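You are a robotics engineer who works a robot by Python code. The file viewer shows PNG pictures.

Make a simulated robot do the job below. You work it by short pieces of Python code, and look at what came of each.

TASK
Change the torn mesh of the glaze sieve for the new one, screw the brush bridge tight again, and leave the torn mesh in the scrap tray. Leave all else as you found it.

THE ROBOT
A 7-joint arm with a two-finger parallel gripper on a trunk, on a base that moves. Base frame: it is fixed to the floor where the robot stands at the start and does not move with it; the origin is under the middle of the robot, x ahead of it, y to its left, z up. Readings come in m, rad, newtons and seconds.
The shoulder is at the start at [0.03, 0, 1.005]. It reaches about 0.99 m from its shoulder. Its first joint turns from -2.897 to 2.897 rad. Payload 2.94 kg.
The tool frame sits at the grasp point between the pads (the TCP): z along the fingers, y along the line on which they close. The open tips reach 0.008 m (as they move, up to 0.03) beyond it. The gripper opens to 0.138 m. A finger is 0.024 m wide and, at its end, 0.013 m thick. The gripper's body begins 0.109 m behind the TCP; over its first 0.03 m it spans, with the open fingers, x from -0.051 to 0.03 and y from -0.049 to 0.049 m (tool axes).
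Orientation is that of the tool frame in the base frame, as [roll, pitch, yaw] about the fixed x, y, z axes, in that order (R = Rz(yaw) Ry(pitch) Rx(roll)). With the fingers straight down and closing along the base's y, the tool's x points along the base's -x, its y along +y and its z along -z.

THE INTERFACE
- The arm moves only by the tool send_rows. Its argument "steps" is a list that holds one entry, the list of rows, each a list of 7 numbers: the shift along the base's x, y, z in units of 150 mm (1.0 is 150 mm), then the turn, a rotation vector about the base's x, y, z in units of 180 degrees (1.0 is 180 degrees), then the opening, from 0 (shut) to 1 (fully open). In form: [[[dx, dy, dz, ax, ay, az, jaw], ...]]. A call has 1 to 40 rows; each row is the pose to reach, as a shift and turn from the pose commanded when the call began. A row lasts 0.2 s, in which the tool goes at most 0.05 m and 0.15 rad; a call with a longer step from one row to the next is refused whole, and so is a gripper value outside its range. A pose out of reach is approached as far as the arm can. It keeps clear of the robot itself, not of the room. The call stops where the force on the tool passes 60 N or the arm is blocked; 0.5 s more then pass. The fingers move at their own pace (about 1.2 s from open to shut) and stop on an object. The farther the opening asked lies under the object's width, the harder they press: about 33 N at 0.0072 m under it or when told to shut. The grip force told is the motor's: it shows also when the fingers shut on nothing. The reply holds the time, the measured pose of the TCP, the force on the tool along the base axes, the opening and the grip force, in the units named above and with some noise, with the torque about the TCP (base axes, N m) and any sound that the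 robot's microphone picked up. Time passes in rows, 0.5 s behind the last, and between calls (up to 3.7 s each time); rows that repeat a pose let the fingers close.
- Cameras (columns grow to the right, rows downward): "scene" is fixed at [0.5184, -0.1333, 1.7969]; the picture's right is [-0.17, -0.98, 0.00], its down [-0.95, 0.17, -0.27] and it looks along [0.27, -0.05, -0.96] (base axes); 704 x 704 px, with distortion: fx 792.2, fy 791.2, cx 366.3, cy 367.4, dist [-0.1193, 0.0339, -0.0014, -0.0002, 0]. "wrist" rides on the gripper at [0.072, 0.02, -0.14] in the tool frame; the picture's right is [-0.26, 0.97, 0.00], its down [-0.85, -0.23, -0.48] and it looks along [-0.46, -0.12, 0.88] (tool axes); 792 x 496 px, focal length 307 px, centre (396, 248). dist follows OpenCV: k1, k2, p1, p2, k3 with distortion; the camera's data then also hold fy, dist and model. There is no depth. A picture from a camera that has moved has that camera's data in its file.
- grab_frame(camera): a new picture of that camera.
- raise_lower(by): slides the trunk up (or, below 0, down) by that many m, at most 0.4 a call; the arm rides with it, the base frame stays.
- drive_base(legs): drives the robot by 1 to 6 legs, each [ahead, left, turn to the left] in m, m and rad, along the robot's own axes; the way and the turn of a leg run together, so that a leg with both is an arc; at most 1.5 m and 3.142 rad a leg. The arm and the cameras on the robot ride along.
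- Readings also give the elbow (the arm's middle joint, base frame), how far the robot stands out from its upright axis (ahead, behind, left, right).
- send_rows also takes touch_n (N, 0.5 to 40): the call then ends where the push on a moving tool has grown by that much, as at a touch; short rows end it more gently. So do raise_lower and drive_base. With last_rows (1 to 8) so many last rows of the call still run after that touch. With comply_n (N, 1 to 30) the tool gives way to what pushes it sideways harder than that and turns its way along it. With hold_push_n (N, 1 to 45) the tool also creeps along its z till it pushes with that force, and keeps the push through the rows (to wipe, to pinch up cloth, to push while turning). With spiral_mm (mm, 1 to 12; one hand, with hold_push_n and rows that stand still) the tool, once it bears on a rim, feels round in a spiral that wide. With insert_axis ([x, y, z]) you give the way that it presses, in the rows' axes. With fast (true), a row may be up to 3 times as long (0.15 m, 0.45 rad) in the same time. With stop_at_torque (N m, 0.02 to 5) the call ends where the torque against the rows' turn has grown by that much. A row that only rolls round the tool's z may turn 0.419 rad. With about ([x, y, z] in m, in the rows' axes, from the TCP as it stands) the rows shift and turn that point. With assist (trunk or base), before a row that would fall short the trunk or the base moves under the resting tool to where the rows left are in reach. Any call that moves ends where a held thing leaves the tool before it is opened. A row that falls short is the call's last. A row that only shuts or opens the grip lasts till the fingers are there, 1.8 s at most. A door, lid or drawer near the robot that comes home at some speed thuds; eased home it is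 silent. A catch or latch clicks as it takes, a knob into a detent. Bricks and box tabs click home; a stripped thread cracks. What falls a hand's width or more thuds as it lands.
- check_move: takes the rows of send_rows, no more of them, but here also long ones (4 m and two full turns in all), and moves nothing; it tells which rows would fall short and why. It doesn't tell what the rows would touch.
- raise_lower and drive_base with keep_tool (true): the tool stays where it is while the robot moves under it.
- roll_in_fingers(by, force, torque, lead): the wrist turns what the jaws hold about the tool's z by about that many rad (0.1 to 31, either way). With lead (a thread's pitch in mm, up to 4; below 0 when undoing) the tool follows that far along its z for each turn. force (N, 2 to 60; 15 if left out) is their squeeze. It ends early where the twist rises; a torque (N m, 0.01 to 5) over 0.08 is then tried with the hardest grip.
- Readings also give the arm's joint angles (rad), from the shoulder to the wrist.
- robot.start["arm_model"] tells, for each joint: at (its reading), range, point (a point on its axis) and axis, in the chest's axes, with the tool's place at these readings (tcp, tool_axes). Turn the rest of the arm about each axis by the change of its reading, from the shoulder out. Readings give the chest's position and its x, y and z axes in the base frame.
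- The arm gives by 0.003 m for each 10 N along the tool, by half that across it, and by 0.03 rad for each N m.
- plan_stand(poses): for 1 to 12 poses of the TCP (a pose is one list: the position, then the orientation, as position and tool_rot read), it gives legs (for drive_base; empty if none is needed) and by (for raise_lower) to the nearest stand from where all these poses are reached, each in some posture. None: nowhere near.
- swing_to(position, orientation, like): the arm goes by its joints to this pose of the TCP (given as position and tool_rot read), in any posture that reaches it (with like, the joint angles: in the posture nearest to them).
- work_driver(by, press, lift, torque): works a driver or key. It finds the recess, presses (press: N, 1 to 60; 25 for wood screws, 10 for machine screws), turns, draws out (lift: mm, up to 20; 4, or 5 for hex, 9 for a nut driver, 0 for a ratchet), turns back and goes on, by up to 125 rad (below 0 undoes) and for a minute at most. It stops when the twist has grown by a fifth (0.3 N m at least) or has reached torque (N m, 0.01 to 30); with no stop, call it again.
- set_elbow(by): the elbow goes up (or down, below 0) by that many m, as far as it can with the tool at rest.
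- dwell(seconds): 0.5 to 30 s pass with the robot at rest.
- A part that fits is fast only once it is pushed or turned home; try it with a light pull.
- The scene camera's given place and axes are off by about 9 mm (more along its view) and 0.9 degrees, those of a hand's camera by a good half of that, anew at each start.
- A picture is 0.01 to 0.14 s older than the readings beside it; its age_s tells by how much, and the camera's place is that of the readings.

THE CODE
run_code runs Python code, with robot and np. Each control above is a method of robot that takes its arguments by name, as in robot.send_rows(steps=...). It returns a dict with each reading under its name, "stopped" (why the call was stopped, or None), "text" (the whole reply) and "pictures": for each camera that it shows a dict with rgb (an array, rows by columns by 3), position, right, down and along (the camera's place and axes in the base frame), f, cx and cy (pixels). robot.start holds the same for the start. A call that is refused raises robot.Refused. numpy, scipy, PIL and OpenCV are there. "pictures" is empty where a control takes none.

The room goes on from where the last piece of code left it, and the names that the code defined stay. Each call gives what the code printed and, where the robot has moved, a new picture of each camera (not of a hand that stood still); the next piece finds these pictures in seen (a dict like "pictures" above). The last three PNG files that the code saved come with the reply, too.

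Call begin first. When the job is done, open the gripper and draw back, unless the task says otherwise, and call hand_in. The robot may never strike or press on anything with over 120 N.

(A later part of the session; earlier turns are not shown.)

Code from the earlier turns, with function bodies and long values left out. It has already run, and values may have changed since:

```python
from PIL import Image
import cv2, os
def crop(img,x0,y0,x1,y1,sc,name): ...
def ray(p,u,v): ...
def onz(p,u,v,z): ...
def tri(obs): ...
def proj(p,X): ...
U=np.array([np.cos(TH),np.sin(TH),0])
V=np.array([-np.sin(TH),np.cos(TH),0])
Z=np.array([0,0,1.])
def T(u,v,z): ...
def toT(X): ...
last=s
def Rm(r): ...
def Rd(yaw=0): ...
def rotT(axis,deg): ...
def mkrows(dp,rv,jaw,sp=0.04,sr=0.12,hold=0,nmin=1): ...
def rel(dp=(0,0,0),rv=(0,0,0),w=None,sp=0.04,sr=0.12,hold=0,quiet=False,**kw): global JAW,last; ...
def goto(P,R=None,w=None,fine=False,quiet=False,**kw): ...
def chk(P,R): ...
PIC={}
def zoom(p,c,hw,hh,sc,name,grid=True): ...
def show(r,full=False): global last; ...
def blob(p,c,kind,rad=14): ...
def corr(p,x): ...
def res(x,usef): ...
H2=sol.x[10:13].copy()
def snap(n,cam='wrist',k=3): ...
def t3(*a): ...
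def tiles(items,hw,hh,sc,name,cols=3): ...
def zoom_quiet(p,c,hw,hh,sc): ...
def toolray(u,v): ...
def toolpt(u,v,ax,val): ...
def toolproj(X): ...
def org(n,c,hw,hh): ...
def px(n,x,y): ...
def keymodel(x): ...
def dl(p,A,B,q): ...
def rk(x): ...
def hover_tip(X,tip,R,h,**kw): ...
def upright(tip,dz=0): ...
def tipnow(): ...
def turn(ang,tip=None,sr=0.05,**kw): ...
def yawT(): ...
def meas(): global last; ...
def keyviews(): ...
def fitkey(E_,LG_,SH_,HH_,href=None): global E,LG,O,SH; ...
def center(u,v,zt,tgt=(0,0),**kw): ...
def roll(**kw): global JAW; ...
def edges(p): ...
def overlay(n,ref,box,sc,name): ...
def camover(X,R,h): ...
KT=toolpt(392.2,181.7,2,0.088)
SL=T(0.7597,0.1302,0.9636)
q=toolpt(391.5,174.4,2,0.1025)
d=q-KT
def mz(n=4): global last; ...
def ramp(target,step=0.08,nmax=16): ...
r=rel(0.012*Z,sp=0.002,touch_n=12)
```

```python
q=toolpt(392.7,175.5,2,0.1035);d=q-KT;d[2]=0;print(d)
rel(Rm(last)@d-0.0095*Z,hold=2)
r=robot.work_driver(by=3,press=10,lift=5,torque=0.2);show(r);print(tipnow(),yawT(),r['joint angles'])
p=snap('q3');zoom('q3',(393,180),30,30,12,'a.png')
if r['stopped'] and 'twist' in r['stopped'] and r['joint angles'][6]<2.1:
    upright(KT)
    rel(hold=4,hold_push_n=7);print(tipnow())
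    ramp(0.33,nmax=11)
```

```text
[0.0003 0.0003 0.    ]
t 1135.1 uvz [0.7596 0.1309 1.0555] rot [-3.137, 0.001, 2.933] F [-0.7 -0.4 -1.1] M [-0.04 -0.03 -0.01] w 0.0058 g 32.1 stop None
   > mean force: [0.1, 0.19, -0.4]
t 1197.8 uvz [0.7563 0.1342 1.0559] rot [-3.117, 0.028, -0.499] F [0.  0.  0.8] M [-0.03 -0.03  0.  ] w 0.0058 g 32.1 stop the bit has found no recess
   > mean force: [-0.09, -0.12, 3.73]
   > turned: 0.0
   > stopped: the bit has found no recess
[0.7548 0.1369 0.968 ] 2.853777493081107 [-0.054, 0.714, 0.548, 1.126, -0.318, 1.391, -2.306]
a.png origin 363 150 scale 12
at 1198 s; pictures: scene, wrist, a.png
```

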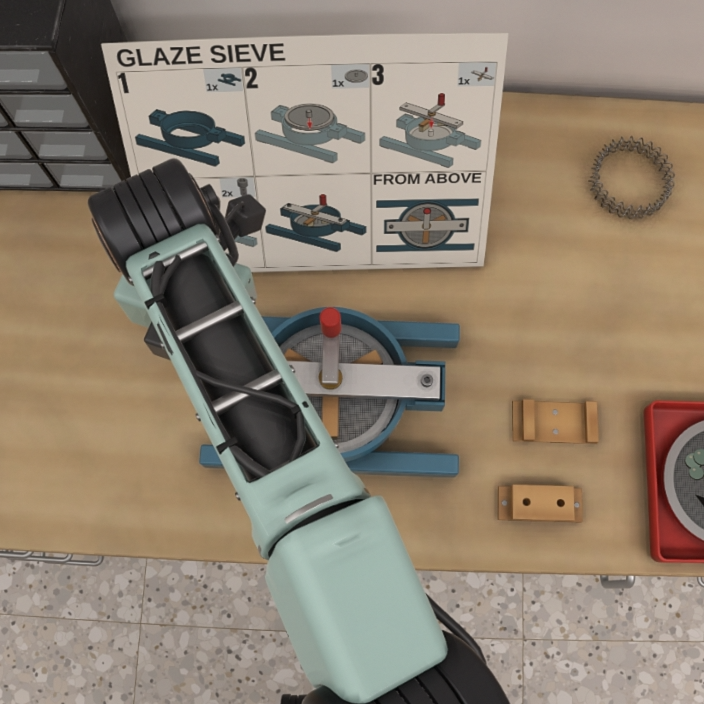

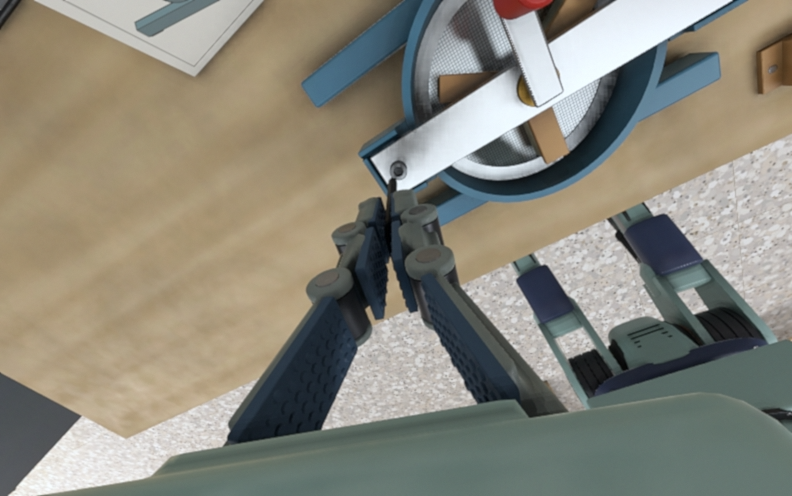

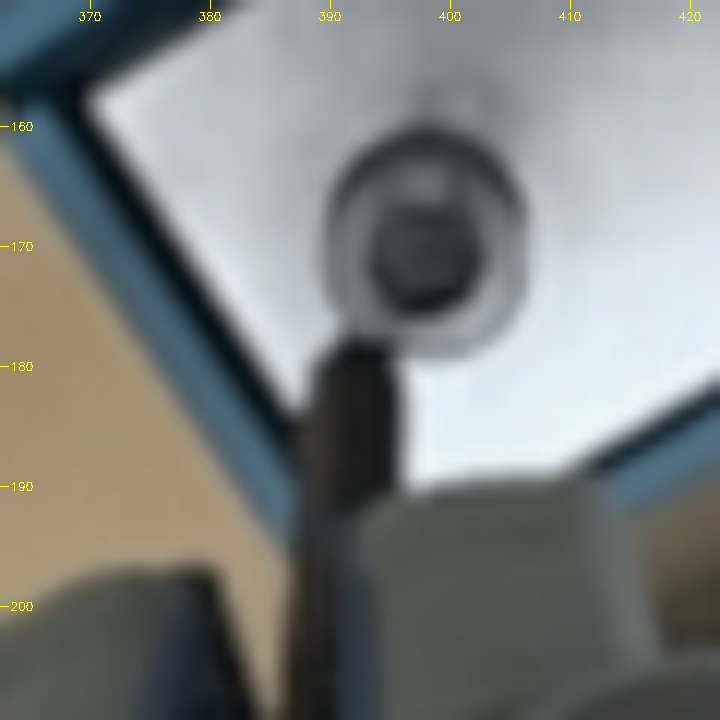

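```python
rel(0.02*Z,quiet=True)
goto(SL+0.03*Z-Rd(60)@KT,Rd(60),quiet=True)
hover_tip(SL,KT,Rd(60),0.012)
p=snap('q4');zoom('q4',(393,180),25,25,16,'a.png')
print(proj(p,SL),toolproj(KT+[0,0,0.012]),tipnow())
```

```text
t 1203.1 uvz [0.7609 0.1316 1.0641] rot [-3.141, -0.003, -2.304] F [ 0.4 -0.   0.3] M [0.01 0.   0.  ] w 0.0058 g 32.0 stop None
a.png origin 368 155 scale 16
[393.7421 174.2654] [392.4323 177.266 ] [0.7607 0.1311 0.9761]
at 1203 s; pictures: scene, wrist, a.png
```

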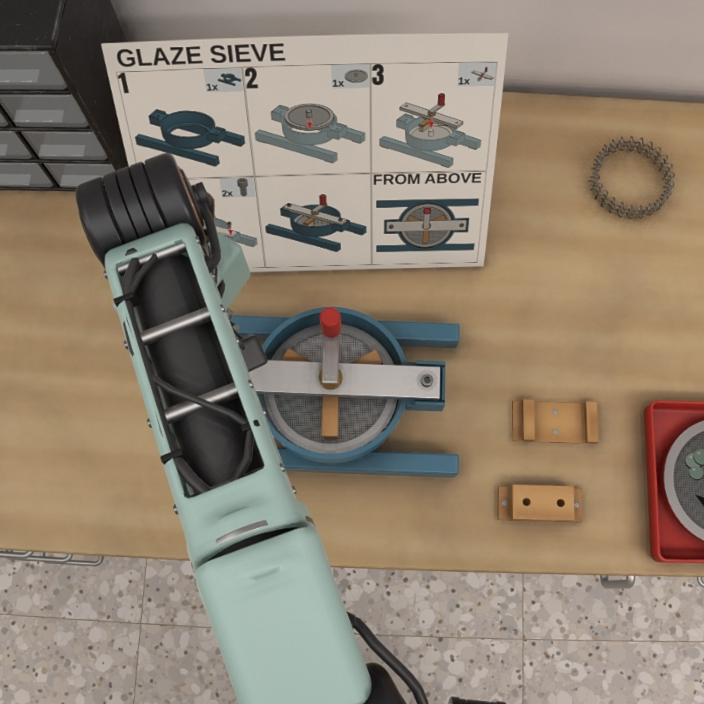

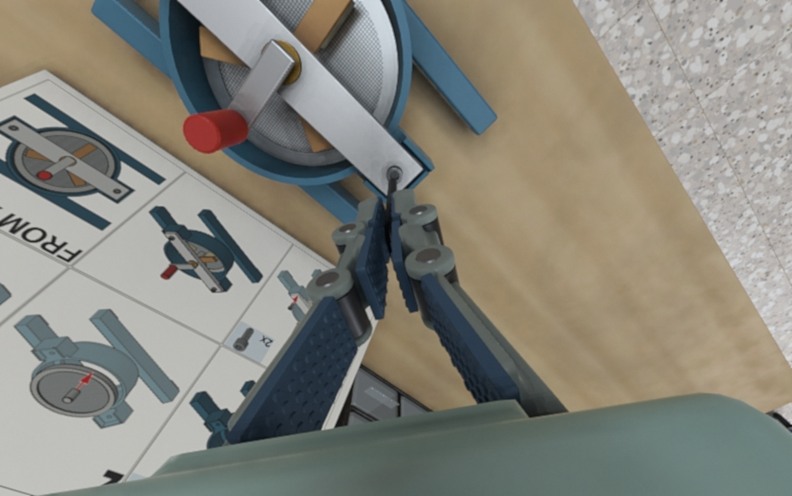

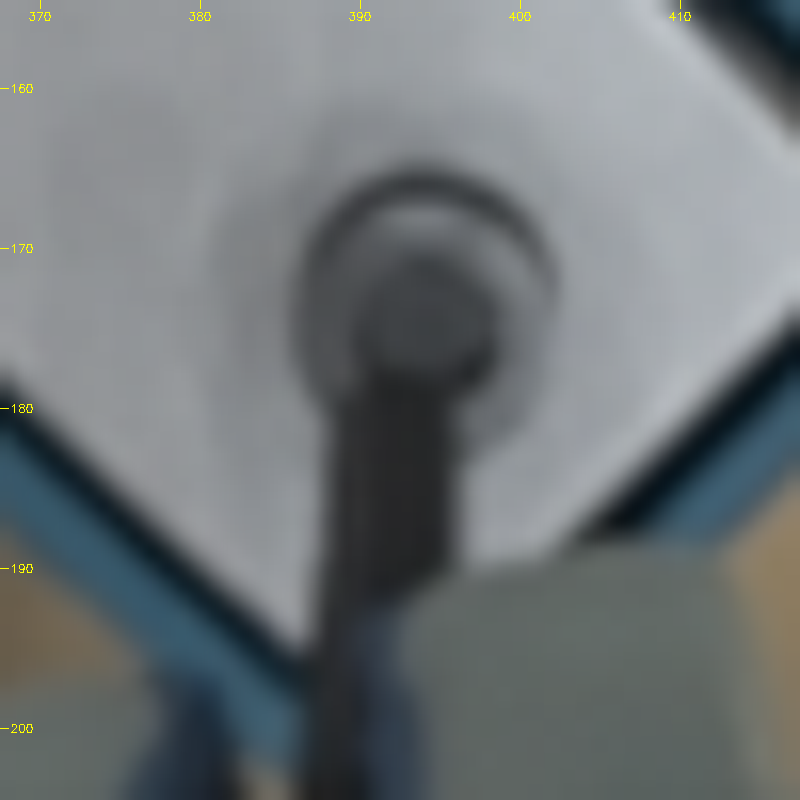

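```python
tg=toolpt(392.4,181.5,2,0.086);print(tg)
center(394.2,175.0,0.1005,tgt=(tg[0],tg[1]))
rel(-0.009*Z,sp=0.003,hold=2)
p=snap('q5');zoom('q5',(393,180),25,25,16,'a.png')
print(toolproj([tg[0],tg[1],0.0915]),tipnow())
```

```text
[0.001  0.0004 0.086 ]
shift tool [0.0005 0.0014 0.    ]
t 1203.7 uvz [0.7595 0.1301 1.0641] rot [-3.139, -0.001, -2.304] F [-0.5 -0.2 -0.5] M [-0.03  0.    0.  ] w 0.0058 g 32.1 stop None
   > mean force: [-0.03, -0.17, 0.04]
t 1204.8 uvz [0.7593 0.1308 1.0541] rot [-3.139, -0.003, -2.304] F [0.2 0.6 0.2] M [-0.03 -0.01 -0.01] w 0.0058 g 31.8 stop None
   > mean force: [-0.02, -0.1, -0.19]
a.png origin 368 155 scale 16
[392.5091 179.4188] [0.7592 0.1301 0.9661]
at 1205 s; pictures: scene, wrist, a.png
```

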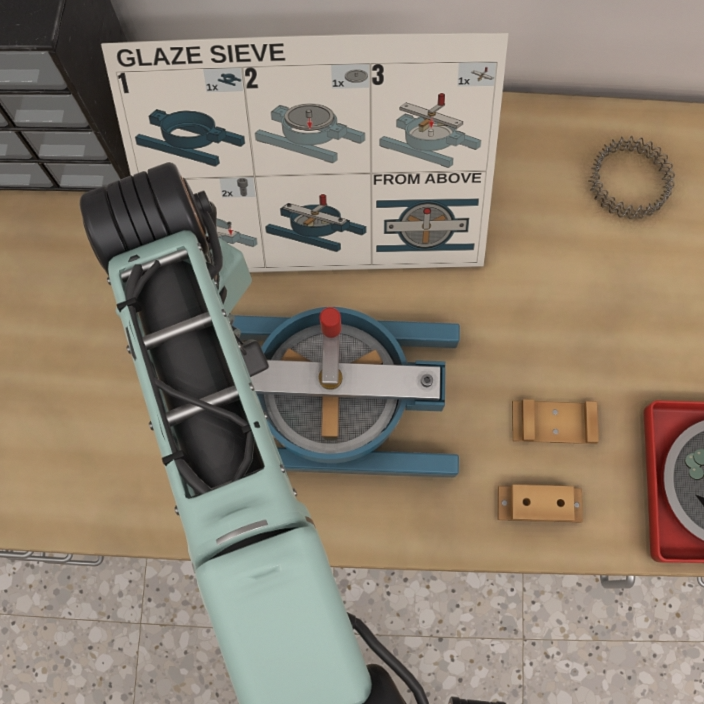

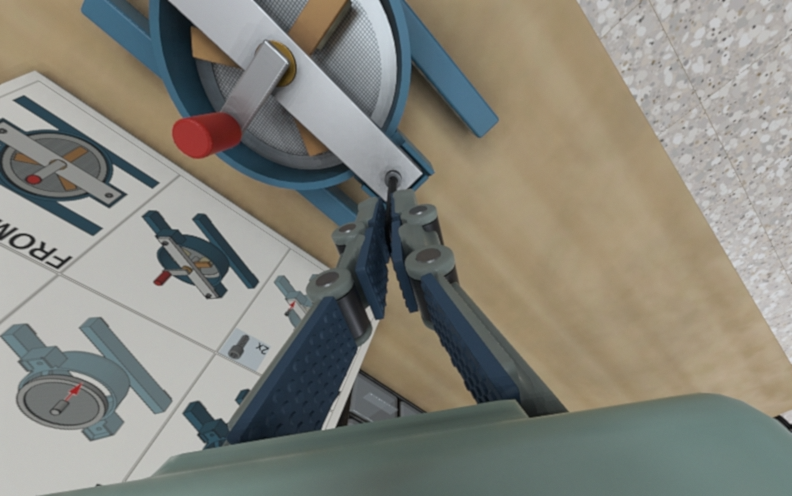

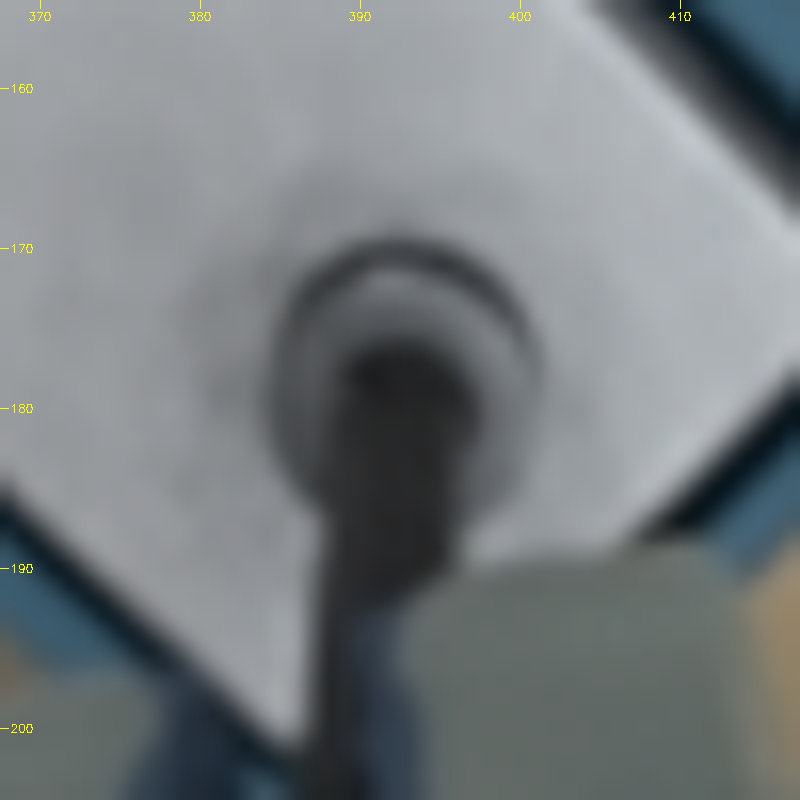

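```python
r=rel(-0.008*Z,sp=0.0007,touch_n=3);print(tipnow())
rel(hold=4,hold_push_n=5);print(tipnow())
for i in range(10):
    r=turn(-0.15,hold=1,hold_push_n=5,quiet=True);m=mz(2)
    print(round(yawT(),3),m,toT(last['force']).round(1),tipnow())
    if m>0.12 or r['stopped']: break
p=snap('q6');zoom('q6',(393,180),25,25,16,'a.png')
```

```text
t 1206.2 uvz [0.7602 0.1323 1.0545] rot [-3.139, -0.001, -2.304] F [ 0.2 -0.3 -0.2] M [-0.02  0.01 -0.05] w 0.0058 g 32.4 stop stopped in row 5: the force on the tool changed by as much as was asked; the commanded pose now lies on the row's line, as far along as the tool got
   > stopped in row 5: the force on the tool changed by as much as was asked; the commanded pose now lies on the row's line, as far along as the tool got
[0.7602 0.1318 0.9665]
t 1207.5 uvz [0.7601 0.1322 1.0545] rot [-3.139, -0.001, -2.304] F [-0.6  0.2  4.4] M [0.   0.04 0.  ] w 0.0058 g 31.9 stop None
   > mean force: [-0.18, 0.04, 4.34]
[0.7601 0.1317 0.9665]
0.899 0.01 [-0.2  0.2  5.3] [0.7606 0.1308 0.9663]
0.751 0.01 [ 0.1 -0.3  3.3] [0.7607 0.1306 0.9663]
0.6 0.01 [-0.7  0.6  5.4] [0.7608 0.1308 0.9663]
0.45 -0.005 [ 0.5 -0.1  3.7] [0.7608 0.1309 0.9663]
0.3 0.005 [-0.1  2.3  4.2] [0.7608 0.1307 0.9663]
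0.148 0.01 [0.  0.7 3.4] [0.7604 0.1307 0.9663]
-0.0 0.0 [-0.3 -0.8  2.9] [0.7606 0.1306 0.9663]
-0.15 -0.005 [ 0.2 -0.4  4. ] [0.7604 0.1306 0.9663]
-0.297 -0.005 [ 0.  -0.2  5.1] [0.7606 0.1309 0.9663]
-0.454 0.02 [ 0.1 -0.4  4.8] [0.7607 0.131  0.9663]
a.png origin 368 155 scale 16
at 1229 s; pictures: scene, wrist, a.png
```

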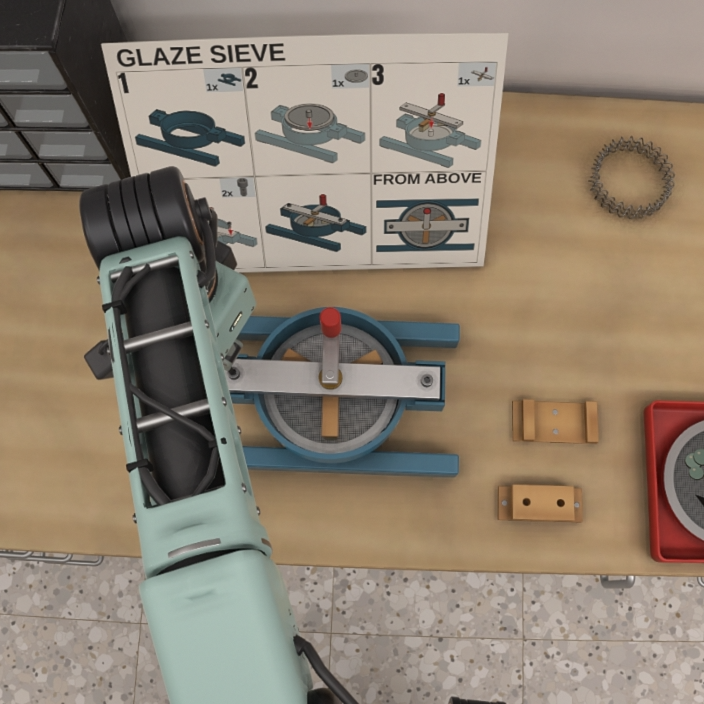

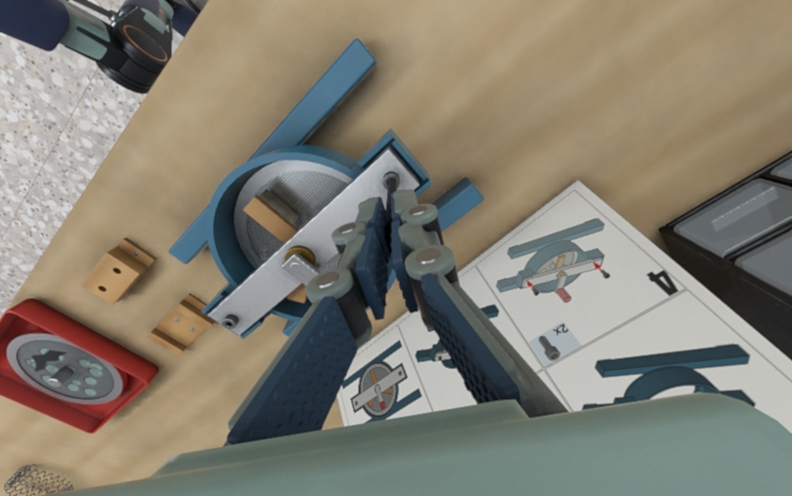

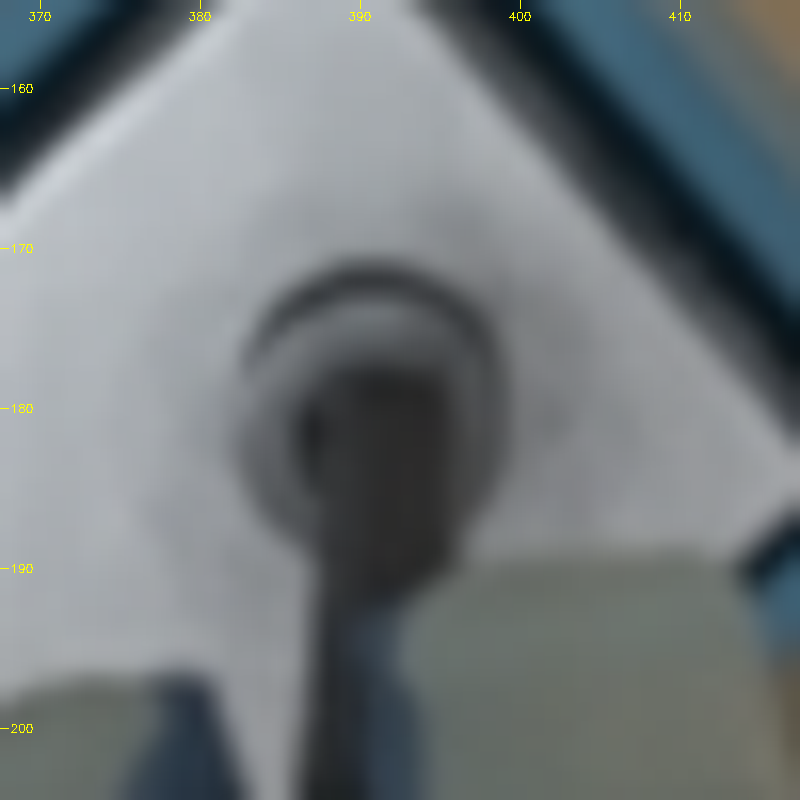

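```python
KT=toolpt(392.1,181.7,2,0.0905);print(KT)
rel(0.003*Z,hold=1,quiet=True)
d=toolpt(390.6,181.7,2,0.0905)-KT;print(d)
rel(Rm(last)@d,hold=2)
r=rel(-0.006*Z,sp=0.0007,touch_n=3);print(tipnow())
p=snap('q7');zoom('q7',(393,180),25,25,16,'a.png')
```

```text
[-0.0003 -0.0003  0.0905]
[ 0.0003 -0.0011  0.    ]
t 1230.4 uvz [0.7593 0.1307 1.0537] rot [-3.137, 0.005, 2.477] F [ 0.3  0.4 -0.4] M [ 0.01 -0.03 -0.01] w 0.0058 g 31.9 stop None
   > mean force: [0.19, -0.3, -0.14]
t 1231.8 uvz [0.7591 0.1306 1.0535] rot [-3.137, 0.005, 2.477] F [-0.3  0.1  0.1] M [-0.01  0.01  0.02] w 0.0058 g 32.0 stop stopped in row 4: the force on the tool changed by as much as was asked; the commanded pose now lies on the row's line, as far along as the tool got
   > stopped in row 4: the force on the tool changed by as much as was asked; the commanded pose now lies on the row's line, as far along as the tool got
[0.7595 0.1296 0.963 ]
a.png origin 368 155 scale 16
at 1232 s; pictures: scene, wrist, a.png
```

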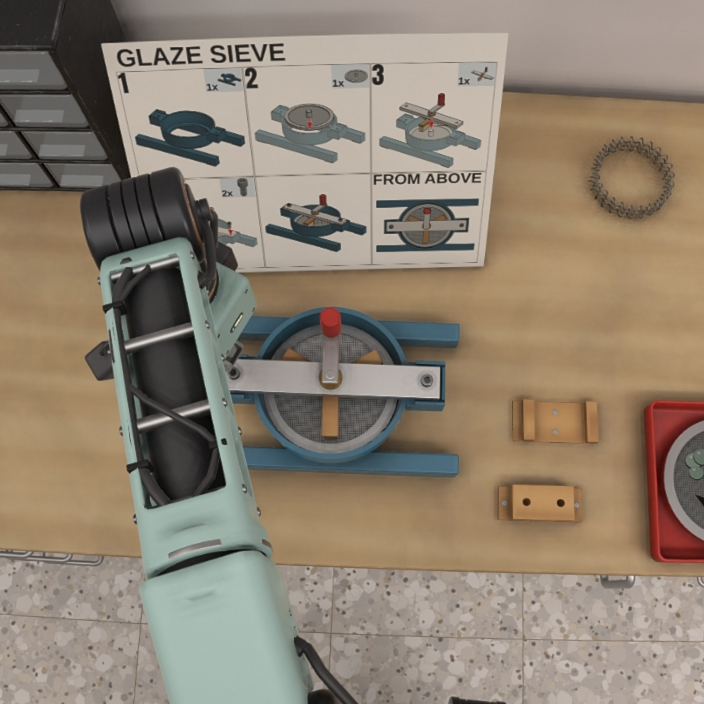

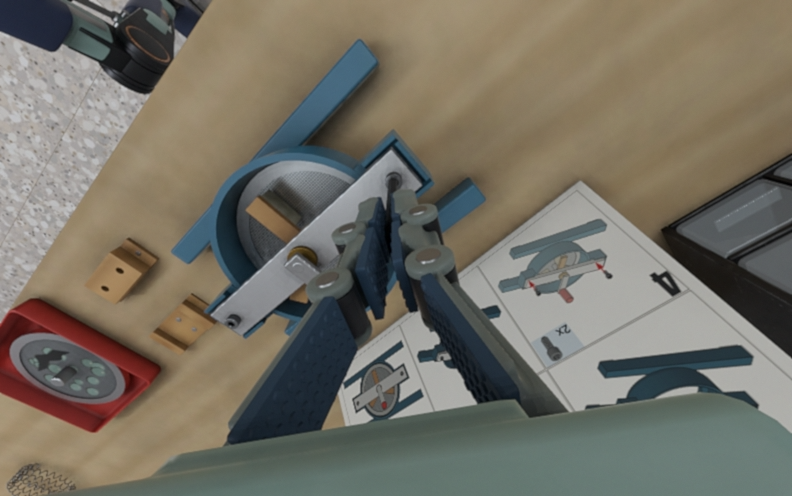

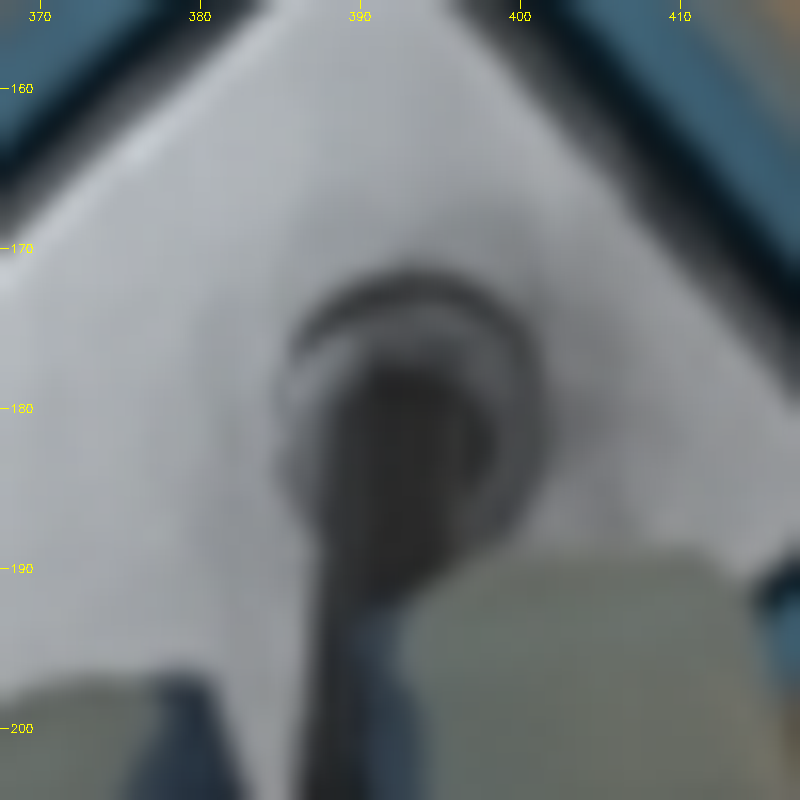

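```python
d=toolpt(393.3,182.4,2,0.0905)-KT;print(d)
rel(0.005*Z+0.7*(Rm(last)@d),hold=2)
p=snap('q8')
r=robot.work_driver(by=3,press=10,lift=5,torque=0.2);show(r);print(tipnow(),yawT(),r['joint angles'])
p=snap('q9');tiles([('q8',(393,180)),('q9',(393,180))],25,25,12,'a.png',2)
```

```text
[-0.0008  0.0007  0.    ]
t 1232.4 uvz [0.7594 0.1301 1.0589] rot [-3.137, 0.005, 2.477] F [ 0.3 -0.3 -0.6] M [-0.02  0.02  0.04] w 0.0058 g 32.5 stop None
   > mean force: [0.02, 0.09, -0.27]
t 1295.1 uvz [0.7552 0.1347 1.0543] rot [-3.117, 0.025, -2.221] F [0.9 0.4 0. ] M [ 0.02 -0.05  0.  ] w 0.0058 g 31.8 stop the bit has found no recess
   > mean force: [-0.13, -0.04, 3.58]
   > turned: 0.0
   > stopped: the bit has found no recess
[0.7587 0.136  0.9639] 1.1317774930811069 [-0.243, 0.628, 0.213, 1.192, -0.134, 1.3, -0.684]
at 1295 s; pictures: scene, wrist, _z.png, a.png
```

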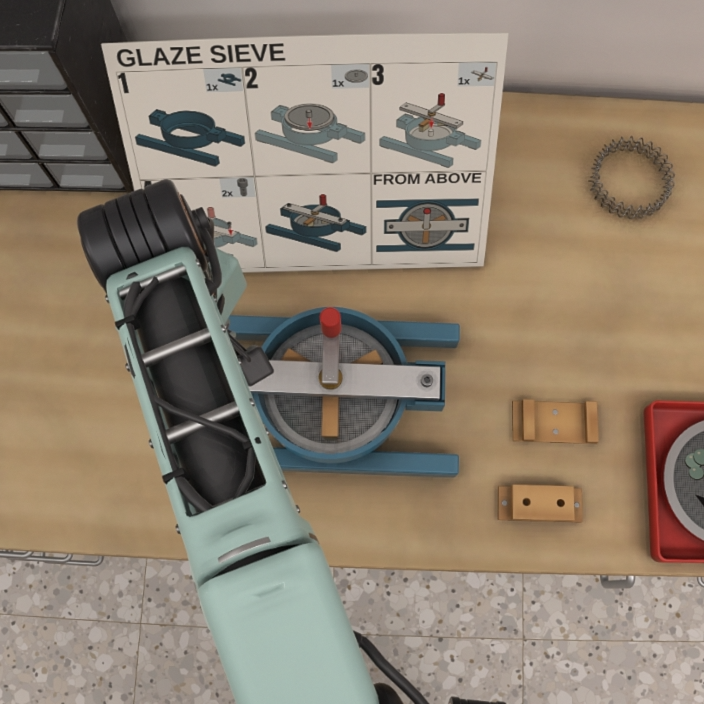

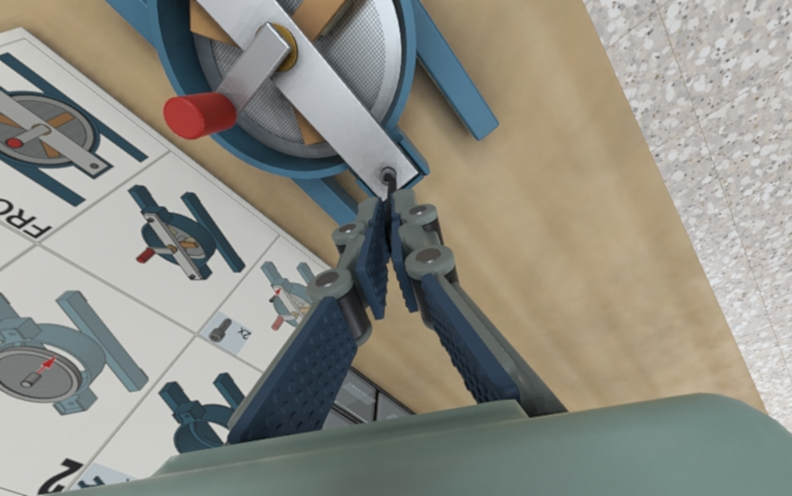

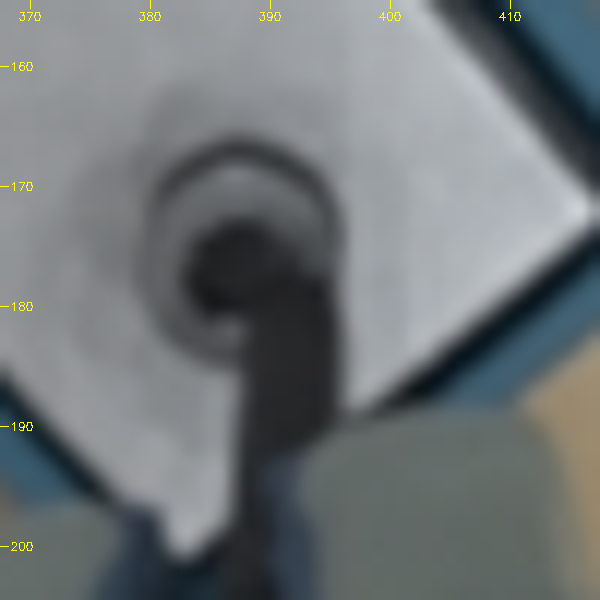

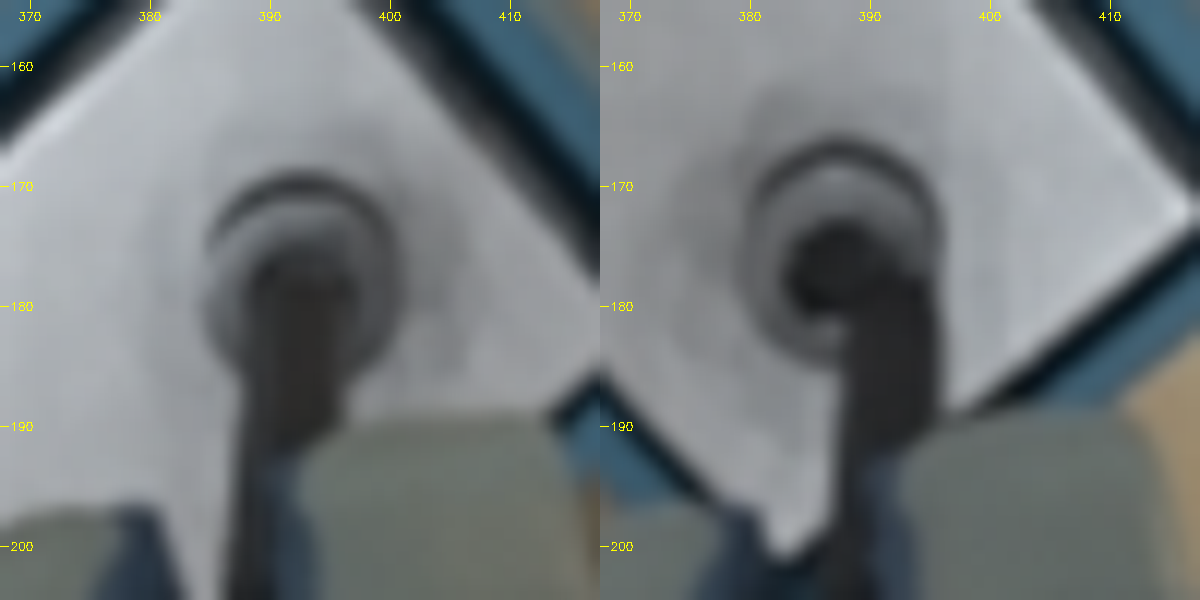

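```python
rel(0.03*Z,quiet=True)
goto(T(0.74,0.20,1.085),Rd(90),quiet=True)
P=camover(SL,Rd(90),0.985);P=P+0.012*V;print(toT(P))
goto(P,Rd(90),sp=0.015,hold=3,touch_n=4)
p=snap('q10',k=6)
# top-down rectified view of the head
def rect(n,X,half=0.012,res=0.00004):
    p=PIC[n];g=np.arange(-half,half,res);uu,vv=np.meshgrid(-g,-g,indexing='ij')
    P=X+uu[...,None]*U+vv[...,None]*V;d=P-p['position']
    x=(d@p['right'])/(d@p['along'])*p['f']+p['cx'];y=(d@p['down'])/(d@p['along'])*p['f']+p['cy']
    return cv2.remap(p['rgb'],x.astype(np.float32),y.astype(np.float32),cv2.INTER_CUBIC)
def boost(a): return (np.clip((a/255.)**0.6*1.3-0.15,0,1)*255).astype(np.uint8)
Image.fromarray(np.hstack([boost(rect('q10',SL)),boost(rect('p7',SL))])).save('a.png')
```

```text
[0.7806 0.2044 0.985 ]
t 1302.1 uvz [0.7802 0.2043 0.9857] rot [3.14, 0.0, -1.775] F [ 0.1 -1.4 -0.2] M [-0.02  0.04 -0.03] w 0.0058 g 32.3 stop None
   > mean force: [0.09, -0.23, -0.01]
at 1302 s; pictures: scene, wrist, a.png
```

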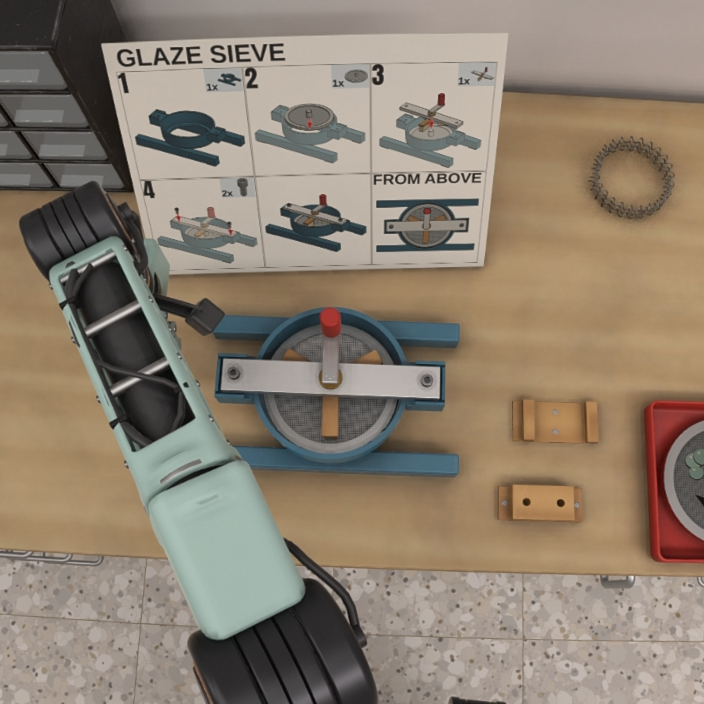

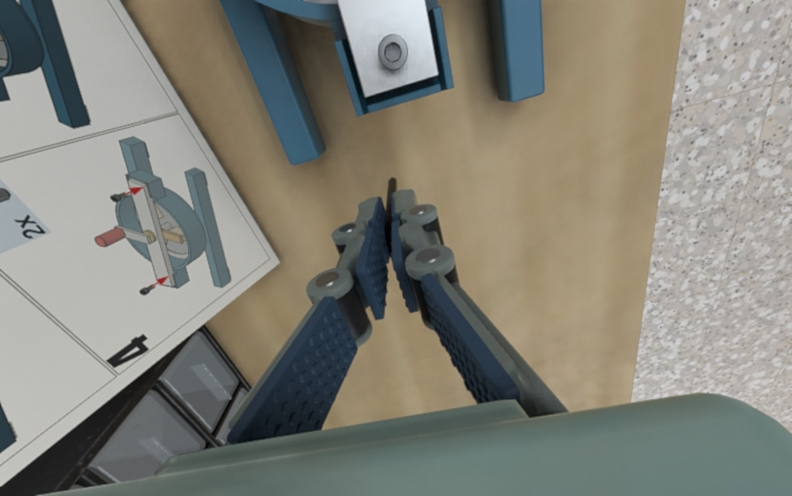

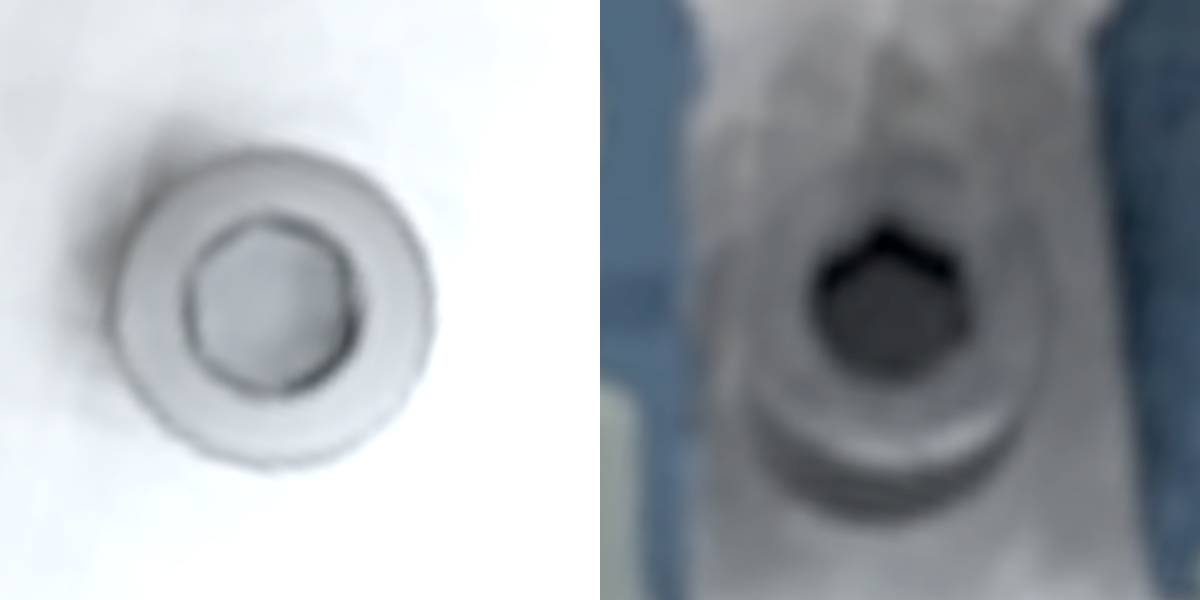

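```python
rel(0.10*Z,sp=0.02,quiet=True)
goto(SL+0.025*Z-Rd(65)@KT,Rd(65),quiet=True)
hover_tip(SL,KT,Rd(65),0.003)
p=snap('q11');zoom('q11',(393,180),20,20,20,'a.png')
print(proj(p,SL),toolproj(KT+[0,0,0.003]),tipnow(),np.degrees(yawT()))
```

```text
t 1305.9 uvz [0.7574 0.1313 1.0583] rot [-3.141, -0.001, -2.217] F [-0.6 -1.2  0.4] M [ 0.03 -0.01  0.02] w 0.0058 g 32.0 stop None
a.png origin 373 160 scale 20
[390.3293 179.1509] [392.1651 180.5886] [0.7579 0.1314 0.9678] 65.07525681949649
at 1306 s; pictures: scene, wrist, a.png
```

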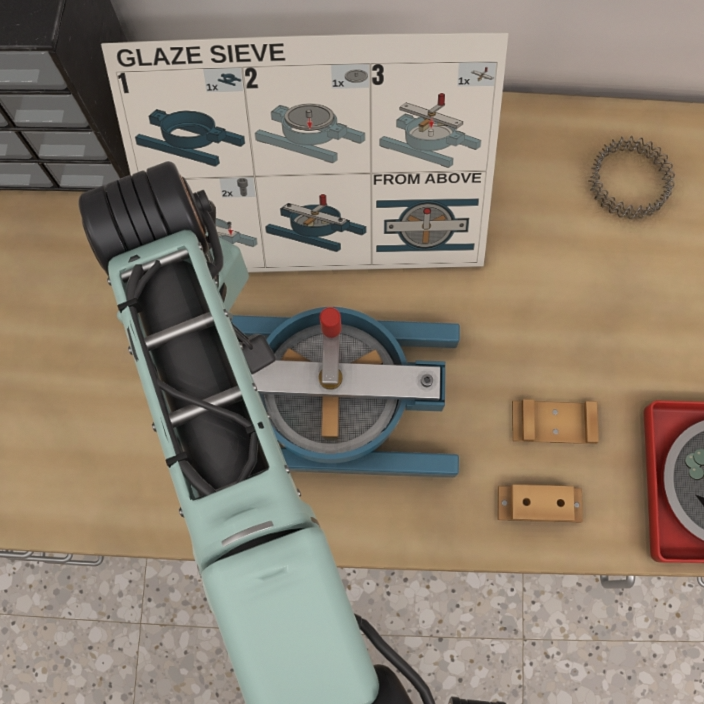

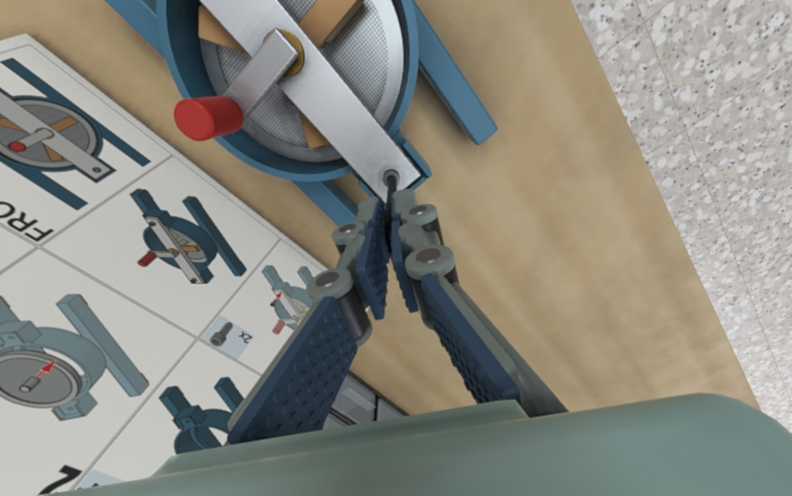

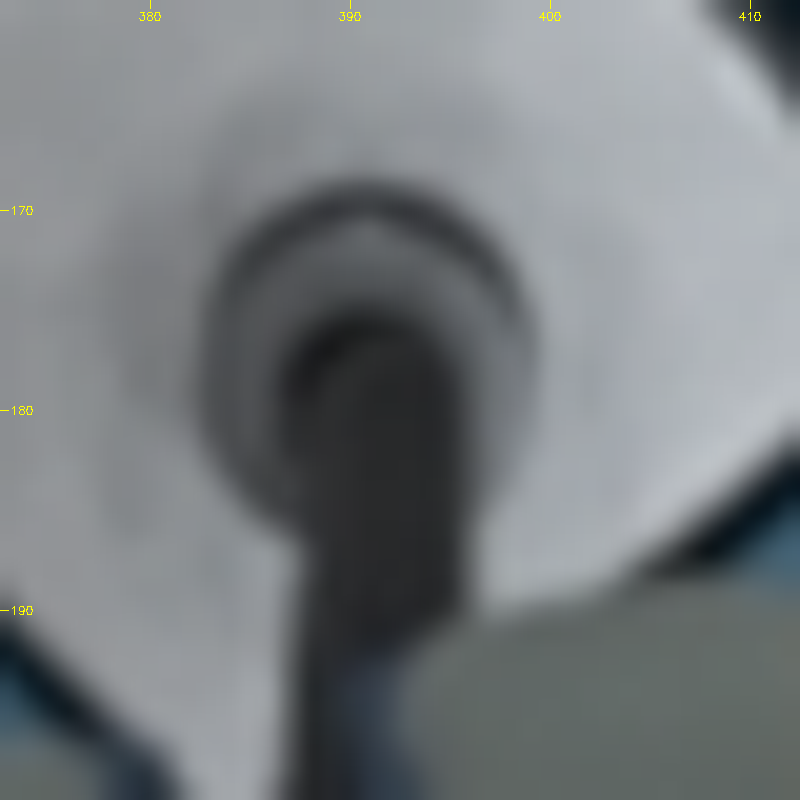

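```python
d=toolpt(390.9,179.2,2,0.094)-toolpt(391.9,179.6,2,0.094);print(d)
rel(Rm(last)@d,hold=2)
r=rel(-0.011*Z,sp=0.0007,touch_n=3);print(tipnow())
if tipnow()[2]>0.961:
    r=rel(hold=10,hold_push_n=8,spiral_mm=1.5);print(tipnow())
p=snap('q12');zoom('q12',(393,180),20,20,20,'a.png')
```

```text
[ 0.0005 -0.0006  0.    ]
t 1306.5 uvz [0.7584 0.1319 1.0583] rot [-3.141, -0.001, -2.217] F [ 0.1  0.  -0.2] M [ 0.02  0.   -0.01] w 0.0058 g 31.8 stop None
   > mean force: [-0.1, -0.49, -0.52]
t 1310.4 uvz [0.7589 0.13   1.0495] rot [-3.141, 0.001, -2.217] F [ 0.6 -0.5  1.5] M [ 0.03  0.02 -0.01] w 0.0058 g 31.6 stop stopped in row 16: the force on the tool changed by as much as was asked; the commanded pose now lies on the row's line, as far along as the tool got
   > stopped in row 16: the force on the tool changed by as much as was asked; the commanded pose now lies on the row's line, as far along as the tool got
[0.7594 0.1302 0.959 ]
a.png origin 373 160 scale 20
at 1310 s; pictures: scene, wrist, a.png
```

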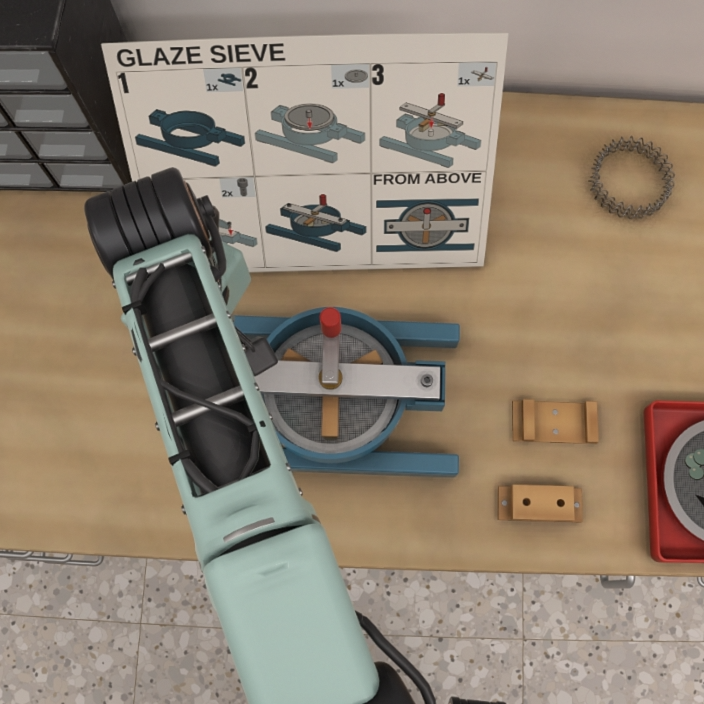

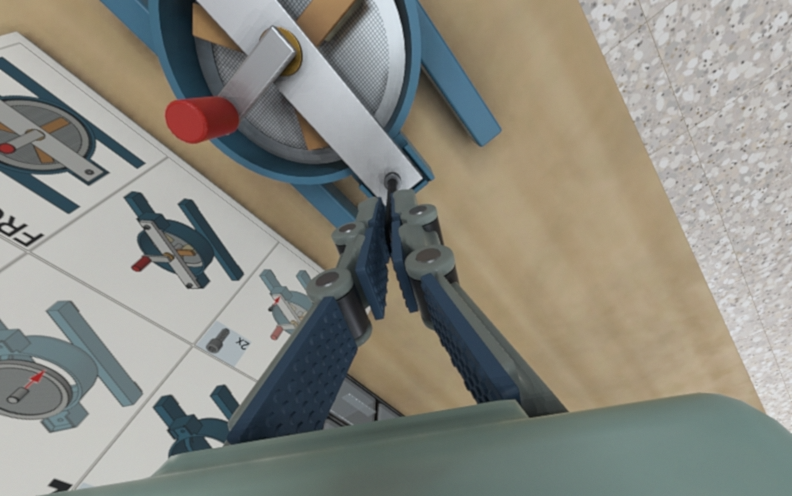

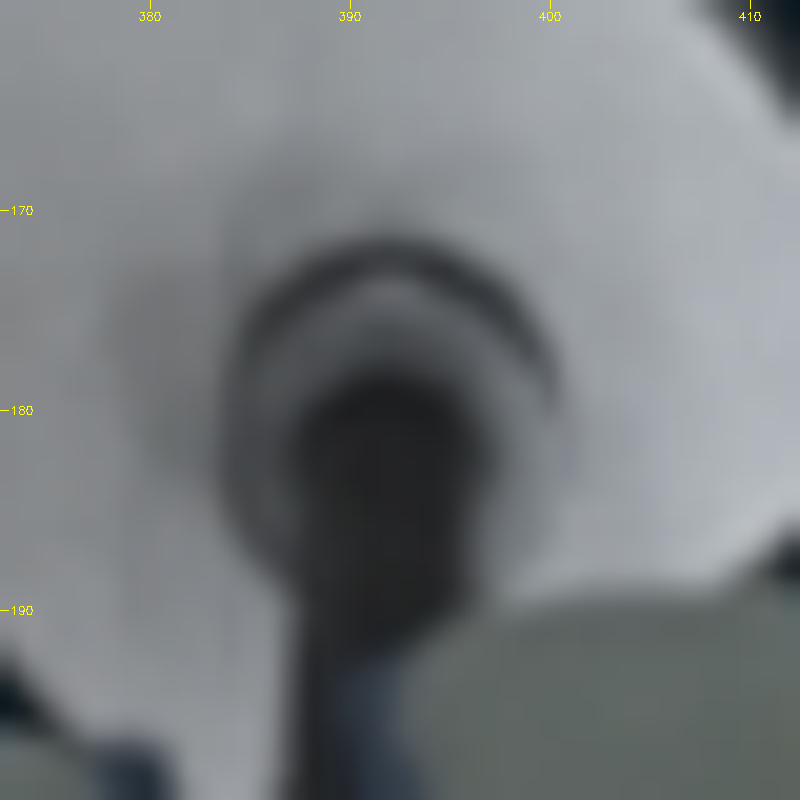

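```python
rel(hold=4,hold_push_n=7);print(tipnow())
ramp(0.335,nmax=24)
```

```text
t 1311.6 uvz [0.7586 0.1298 1.0494] rot [-3.137, 0.005, -2.216] F [1.3 0.8 7.1] M [-0.02 -0.04  0.  ] w 0.0058 g 31.6 stop None
   > mean force: [0.52, 0.09, 6.23]
[0.7597 0.1302 0.9589]
1.063 Mz 0.01 0.007 F [1.3 0.4 4.9] w 0.0058 31.8 [0.7598 0.13   0.9589] -0.627
0.98 Mz 0.1 0.087 F [1.  0.7 5.8] w 0.0058 32.4 [0.7599 0.1301 0.9589] -0.55
0.906 Mz 0.13 0.09 F [1.  0.6 7.1] w 0.0058 32.1 [0.7597 0.1298 0.9589] -0.48
0.815 Mz 0.15 0.11 F [1.5 0.5 5.8] w 0.0058 32.2 [0.7601 0.1295 0.9589] -0.398
0.745 Mz 0.15 0.11 F [ 0.  -0.6  6.7] w 0.0058 32.1 [0.76   0.1294 0.9589] -0.328
0.661 Mz 0.17 0.11 F [ 1.8 -0.2  5.1] w 0.0058 31.6 [0.7602 0.1293 0.9589] -0.248
0.579 Mz 0.21 0.143 F [ 0.6 -0.9  7.9] w 0.0058 32.6 [0.7604 0.1293 0.9589] -0.175
0.504 Mz 0.21 0.17 F [ 0.1 -0.3  6.4] w 0.0063 31.8 [0.7603 0.129  0.9589] -0.105
0.427 Mz 0.2 0.193 F [ 0.1 -0.2  5.6] w 0.0063 32.4 [0.7603 0.1289 0.9589] -0.035
0.344 Mz 0.21 0.21 F [0.1 0.3 6.1] w 0.0063 32.2 [0.7604 0.1288 0.9589] 0.044
0.267 Mz 0.27 0.243 F [-0.  -0.8  4.7] w 0.0063 32.5 [0.7604 0.1286 0.9589] 0.115
0.184 Mz 0.27 0.257 F [ 0.5 -1.1  5.1] w 0.0063 32.2 [0.7606 0.129  0.9575] 0.194
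0.109 Mz 0.28 0.277 F [ 1.2 -1.6  5.5] w 0.0063 32.3 [0.7605 0.1286 0.9575] 0.264
0.029 Mz 0.32 0.307 F [ 0.6 -2.8  4.8] w 0.0063 32.2 [0.7603 0.1284 0.9575] 0.34
-0.052 Mz 0.38 0.327 F [-0.4 -2.   5.9] w 0.0063 32.1 [0.7605 0.128  0.9575] 0.414
-0.128 Mz 0.37 0.34 F [ 0.5 -2.   4.8] w 0.0069 31.9 [0.7604 0.1279 0.9575] 0.487
at 1348 s; pictures: scene, wrist
```

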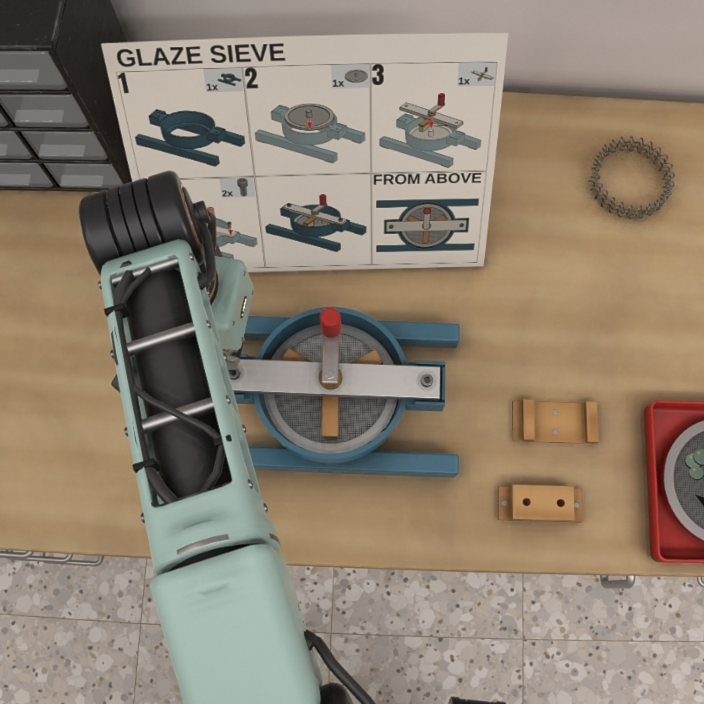

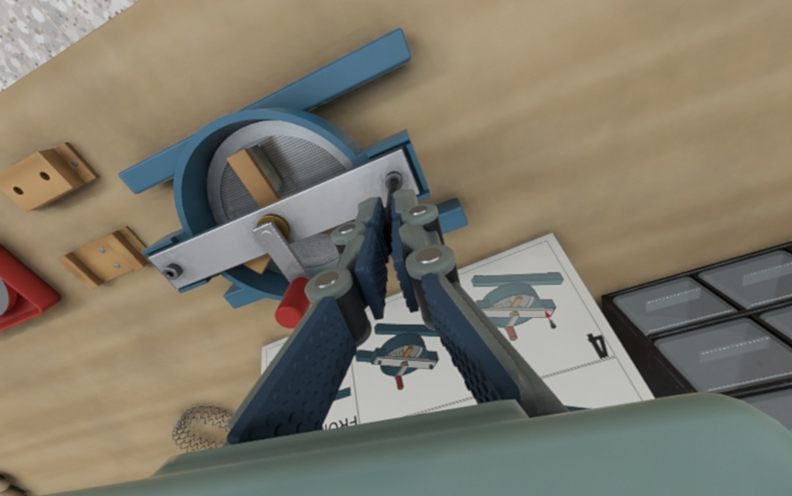

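```python
r=turn(0.11,hold=2);print(mz(3))
r=rel(0.014*Z,sp=0.002,touch_n=12)
assert not r['stopped']
rel(0.065*Z,quiet=True)
goto(T(0.70,0.0,1.13),Rd(0),quiet=True)
goto(T(0.65,-0.22,1.10),Rd(0),quiet=True)
goto(H2+0.04*Z-Rd(0)@KT,Rd(0),quiet=True)
hover_tip(H2,KT,Rd(0),0.010)
p=snap('h5');zoom('h5',(393,180),30,30,12,'a.png');print(toolproj(KT+[0,0,0.010]))
```

```text
t 1349.0 uvz [0.7595 0.13   1.048 ] rot [-3.131, 0.002, 2.897] F [ 0.  -1.1  6. ] M [-0.1   0.02  0.03] w 0.006 g 32.1 stop None
   > mean force: [0.04, -1.07, 5.54]
0.07
t 1352.3 uvz [0.7602 0.1313 1.0503] rot [-3.135, -0.003, 2.9] F [-0.4 -1.3  0.9] M [-0.12  0.02  0.03] w 0.006 g 32.1 stop stopped in row 6: the force on the tool changed by as much as was asked; the commanded pose now lies on the row's line, as far along as the tool got
   > stopped in row 6: the force on the tool changed by as much as was asked; the commanded pose now lies on the row's line, as far along as the tool got
Traceback (most recent call last):
  File "code97", line 4, in <module>
    assert not r['stopped']
           ^^^^^^^^^^^^^^^^
AssertionError
at 1352 s; pictures: scene, wrist
```

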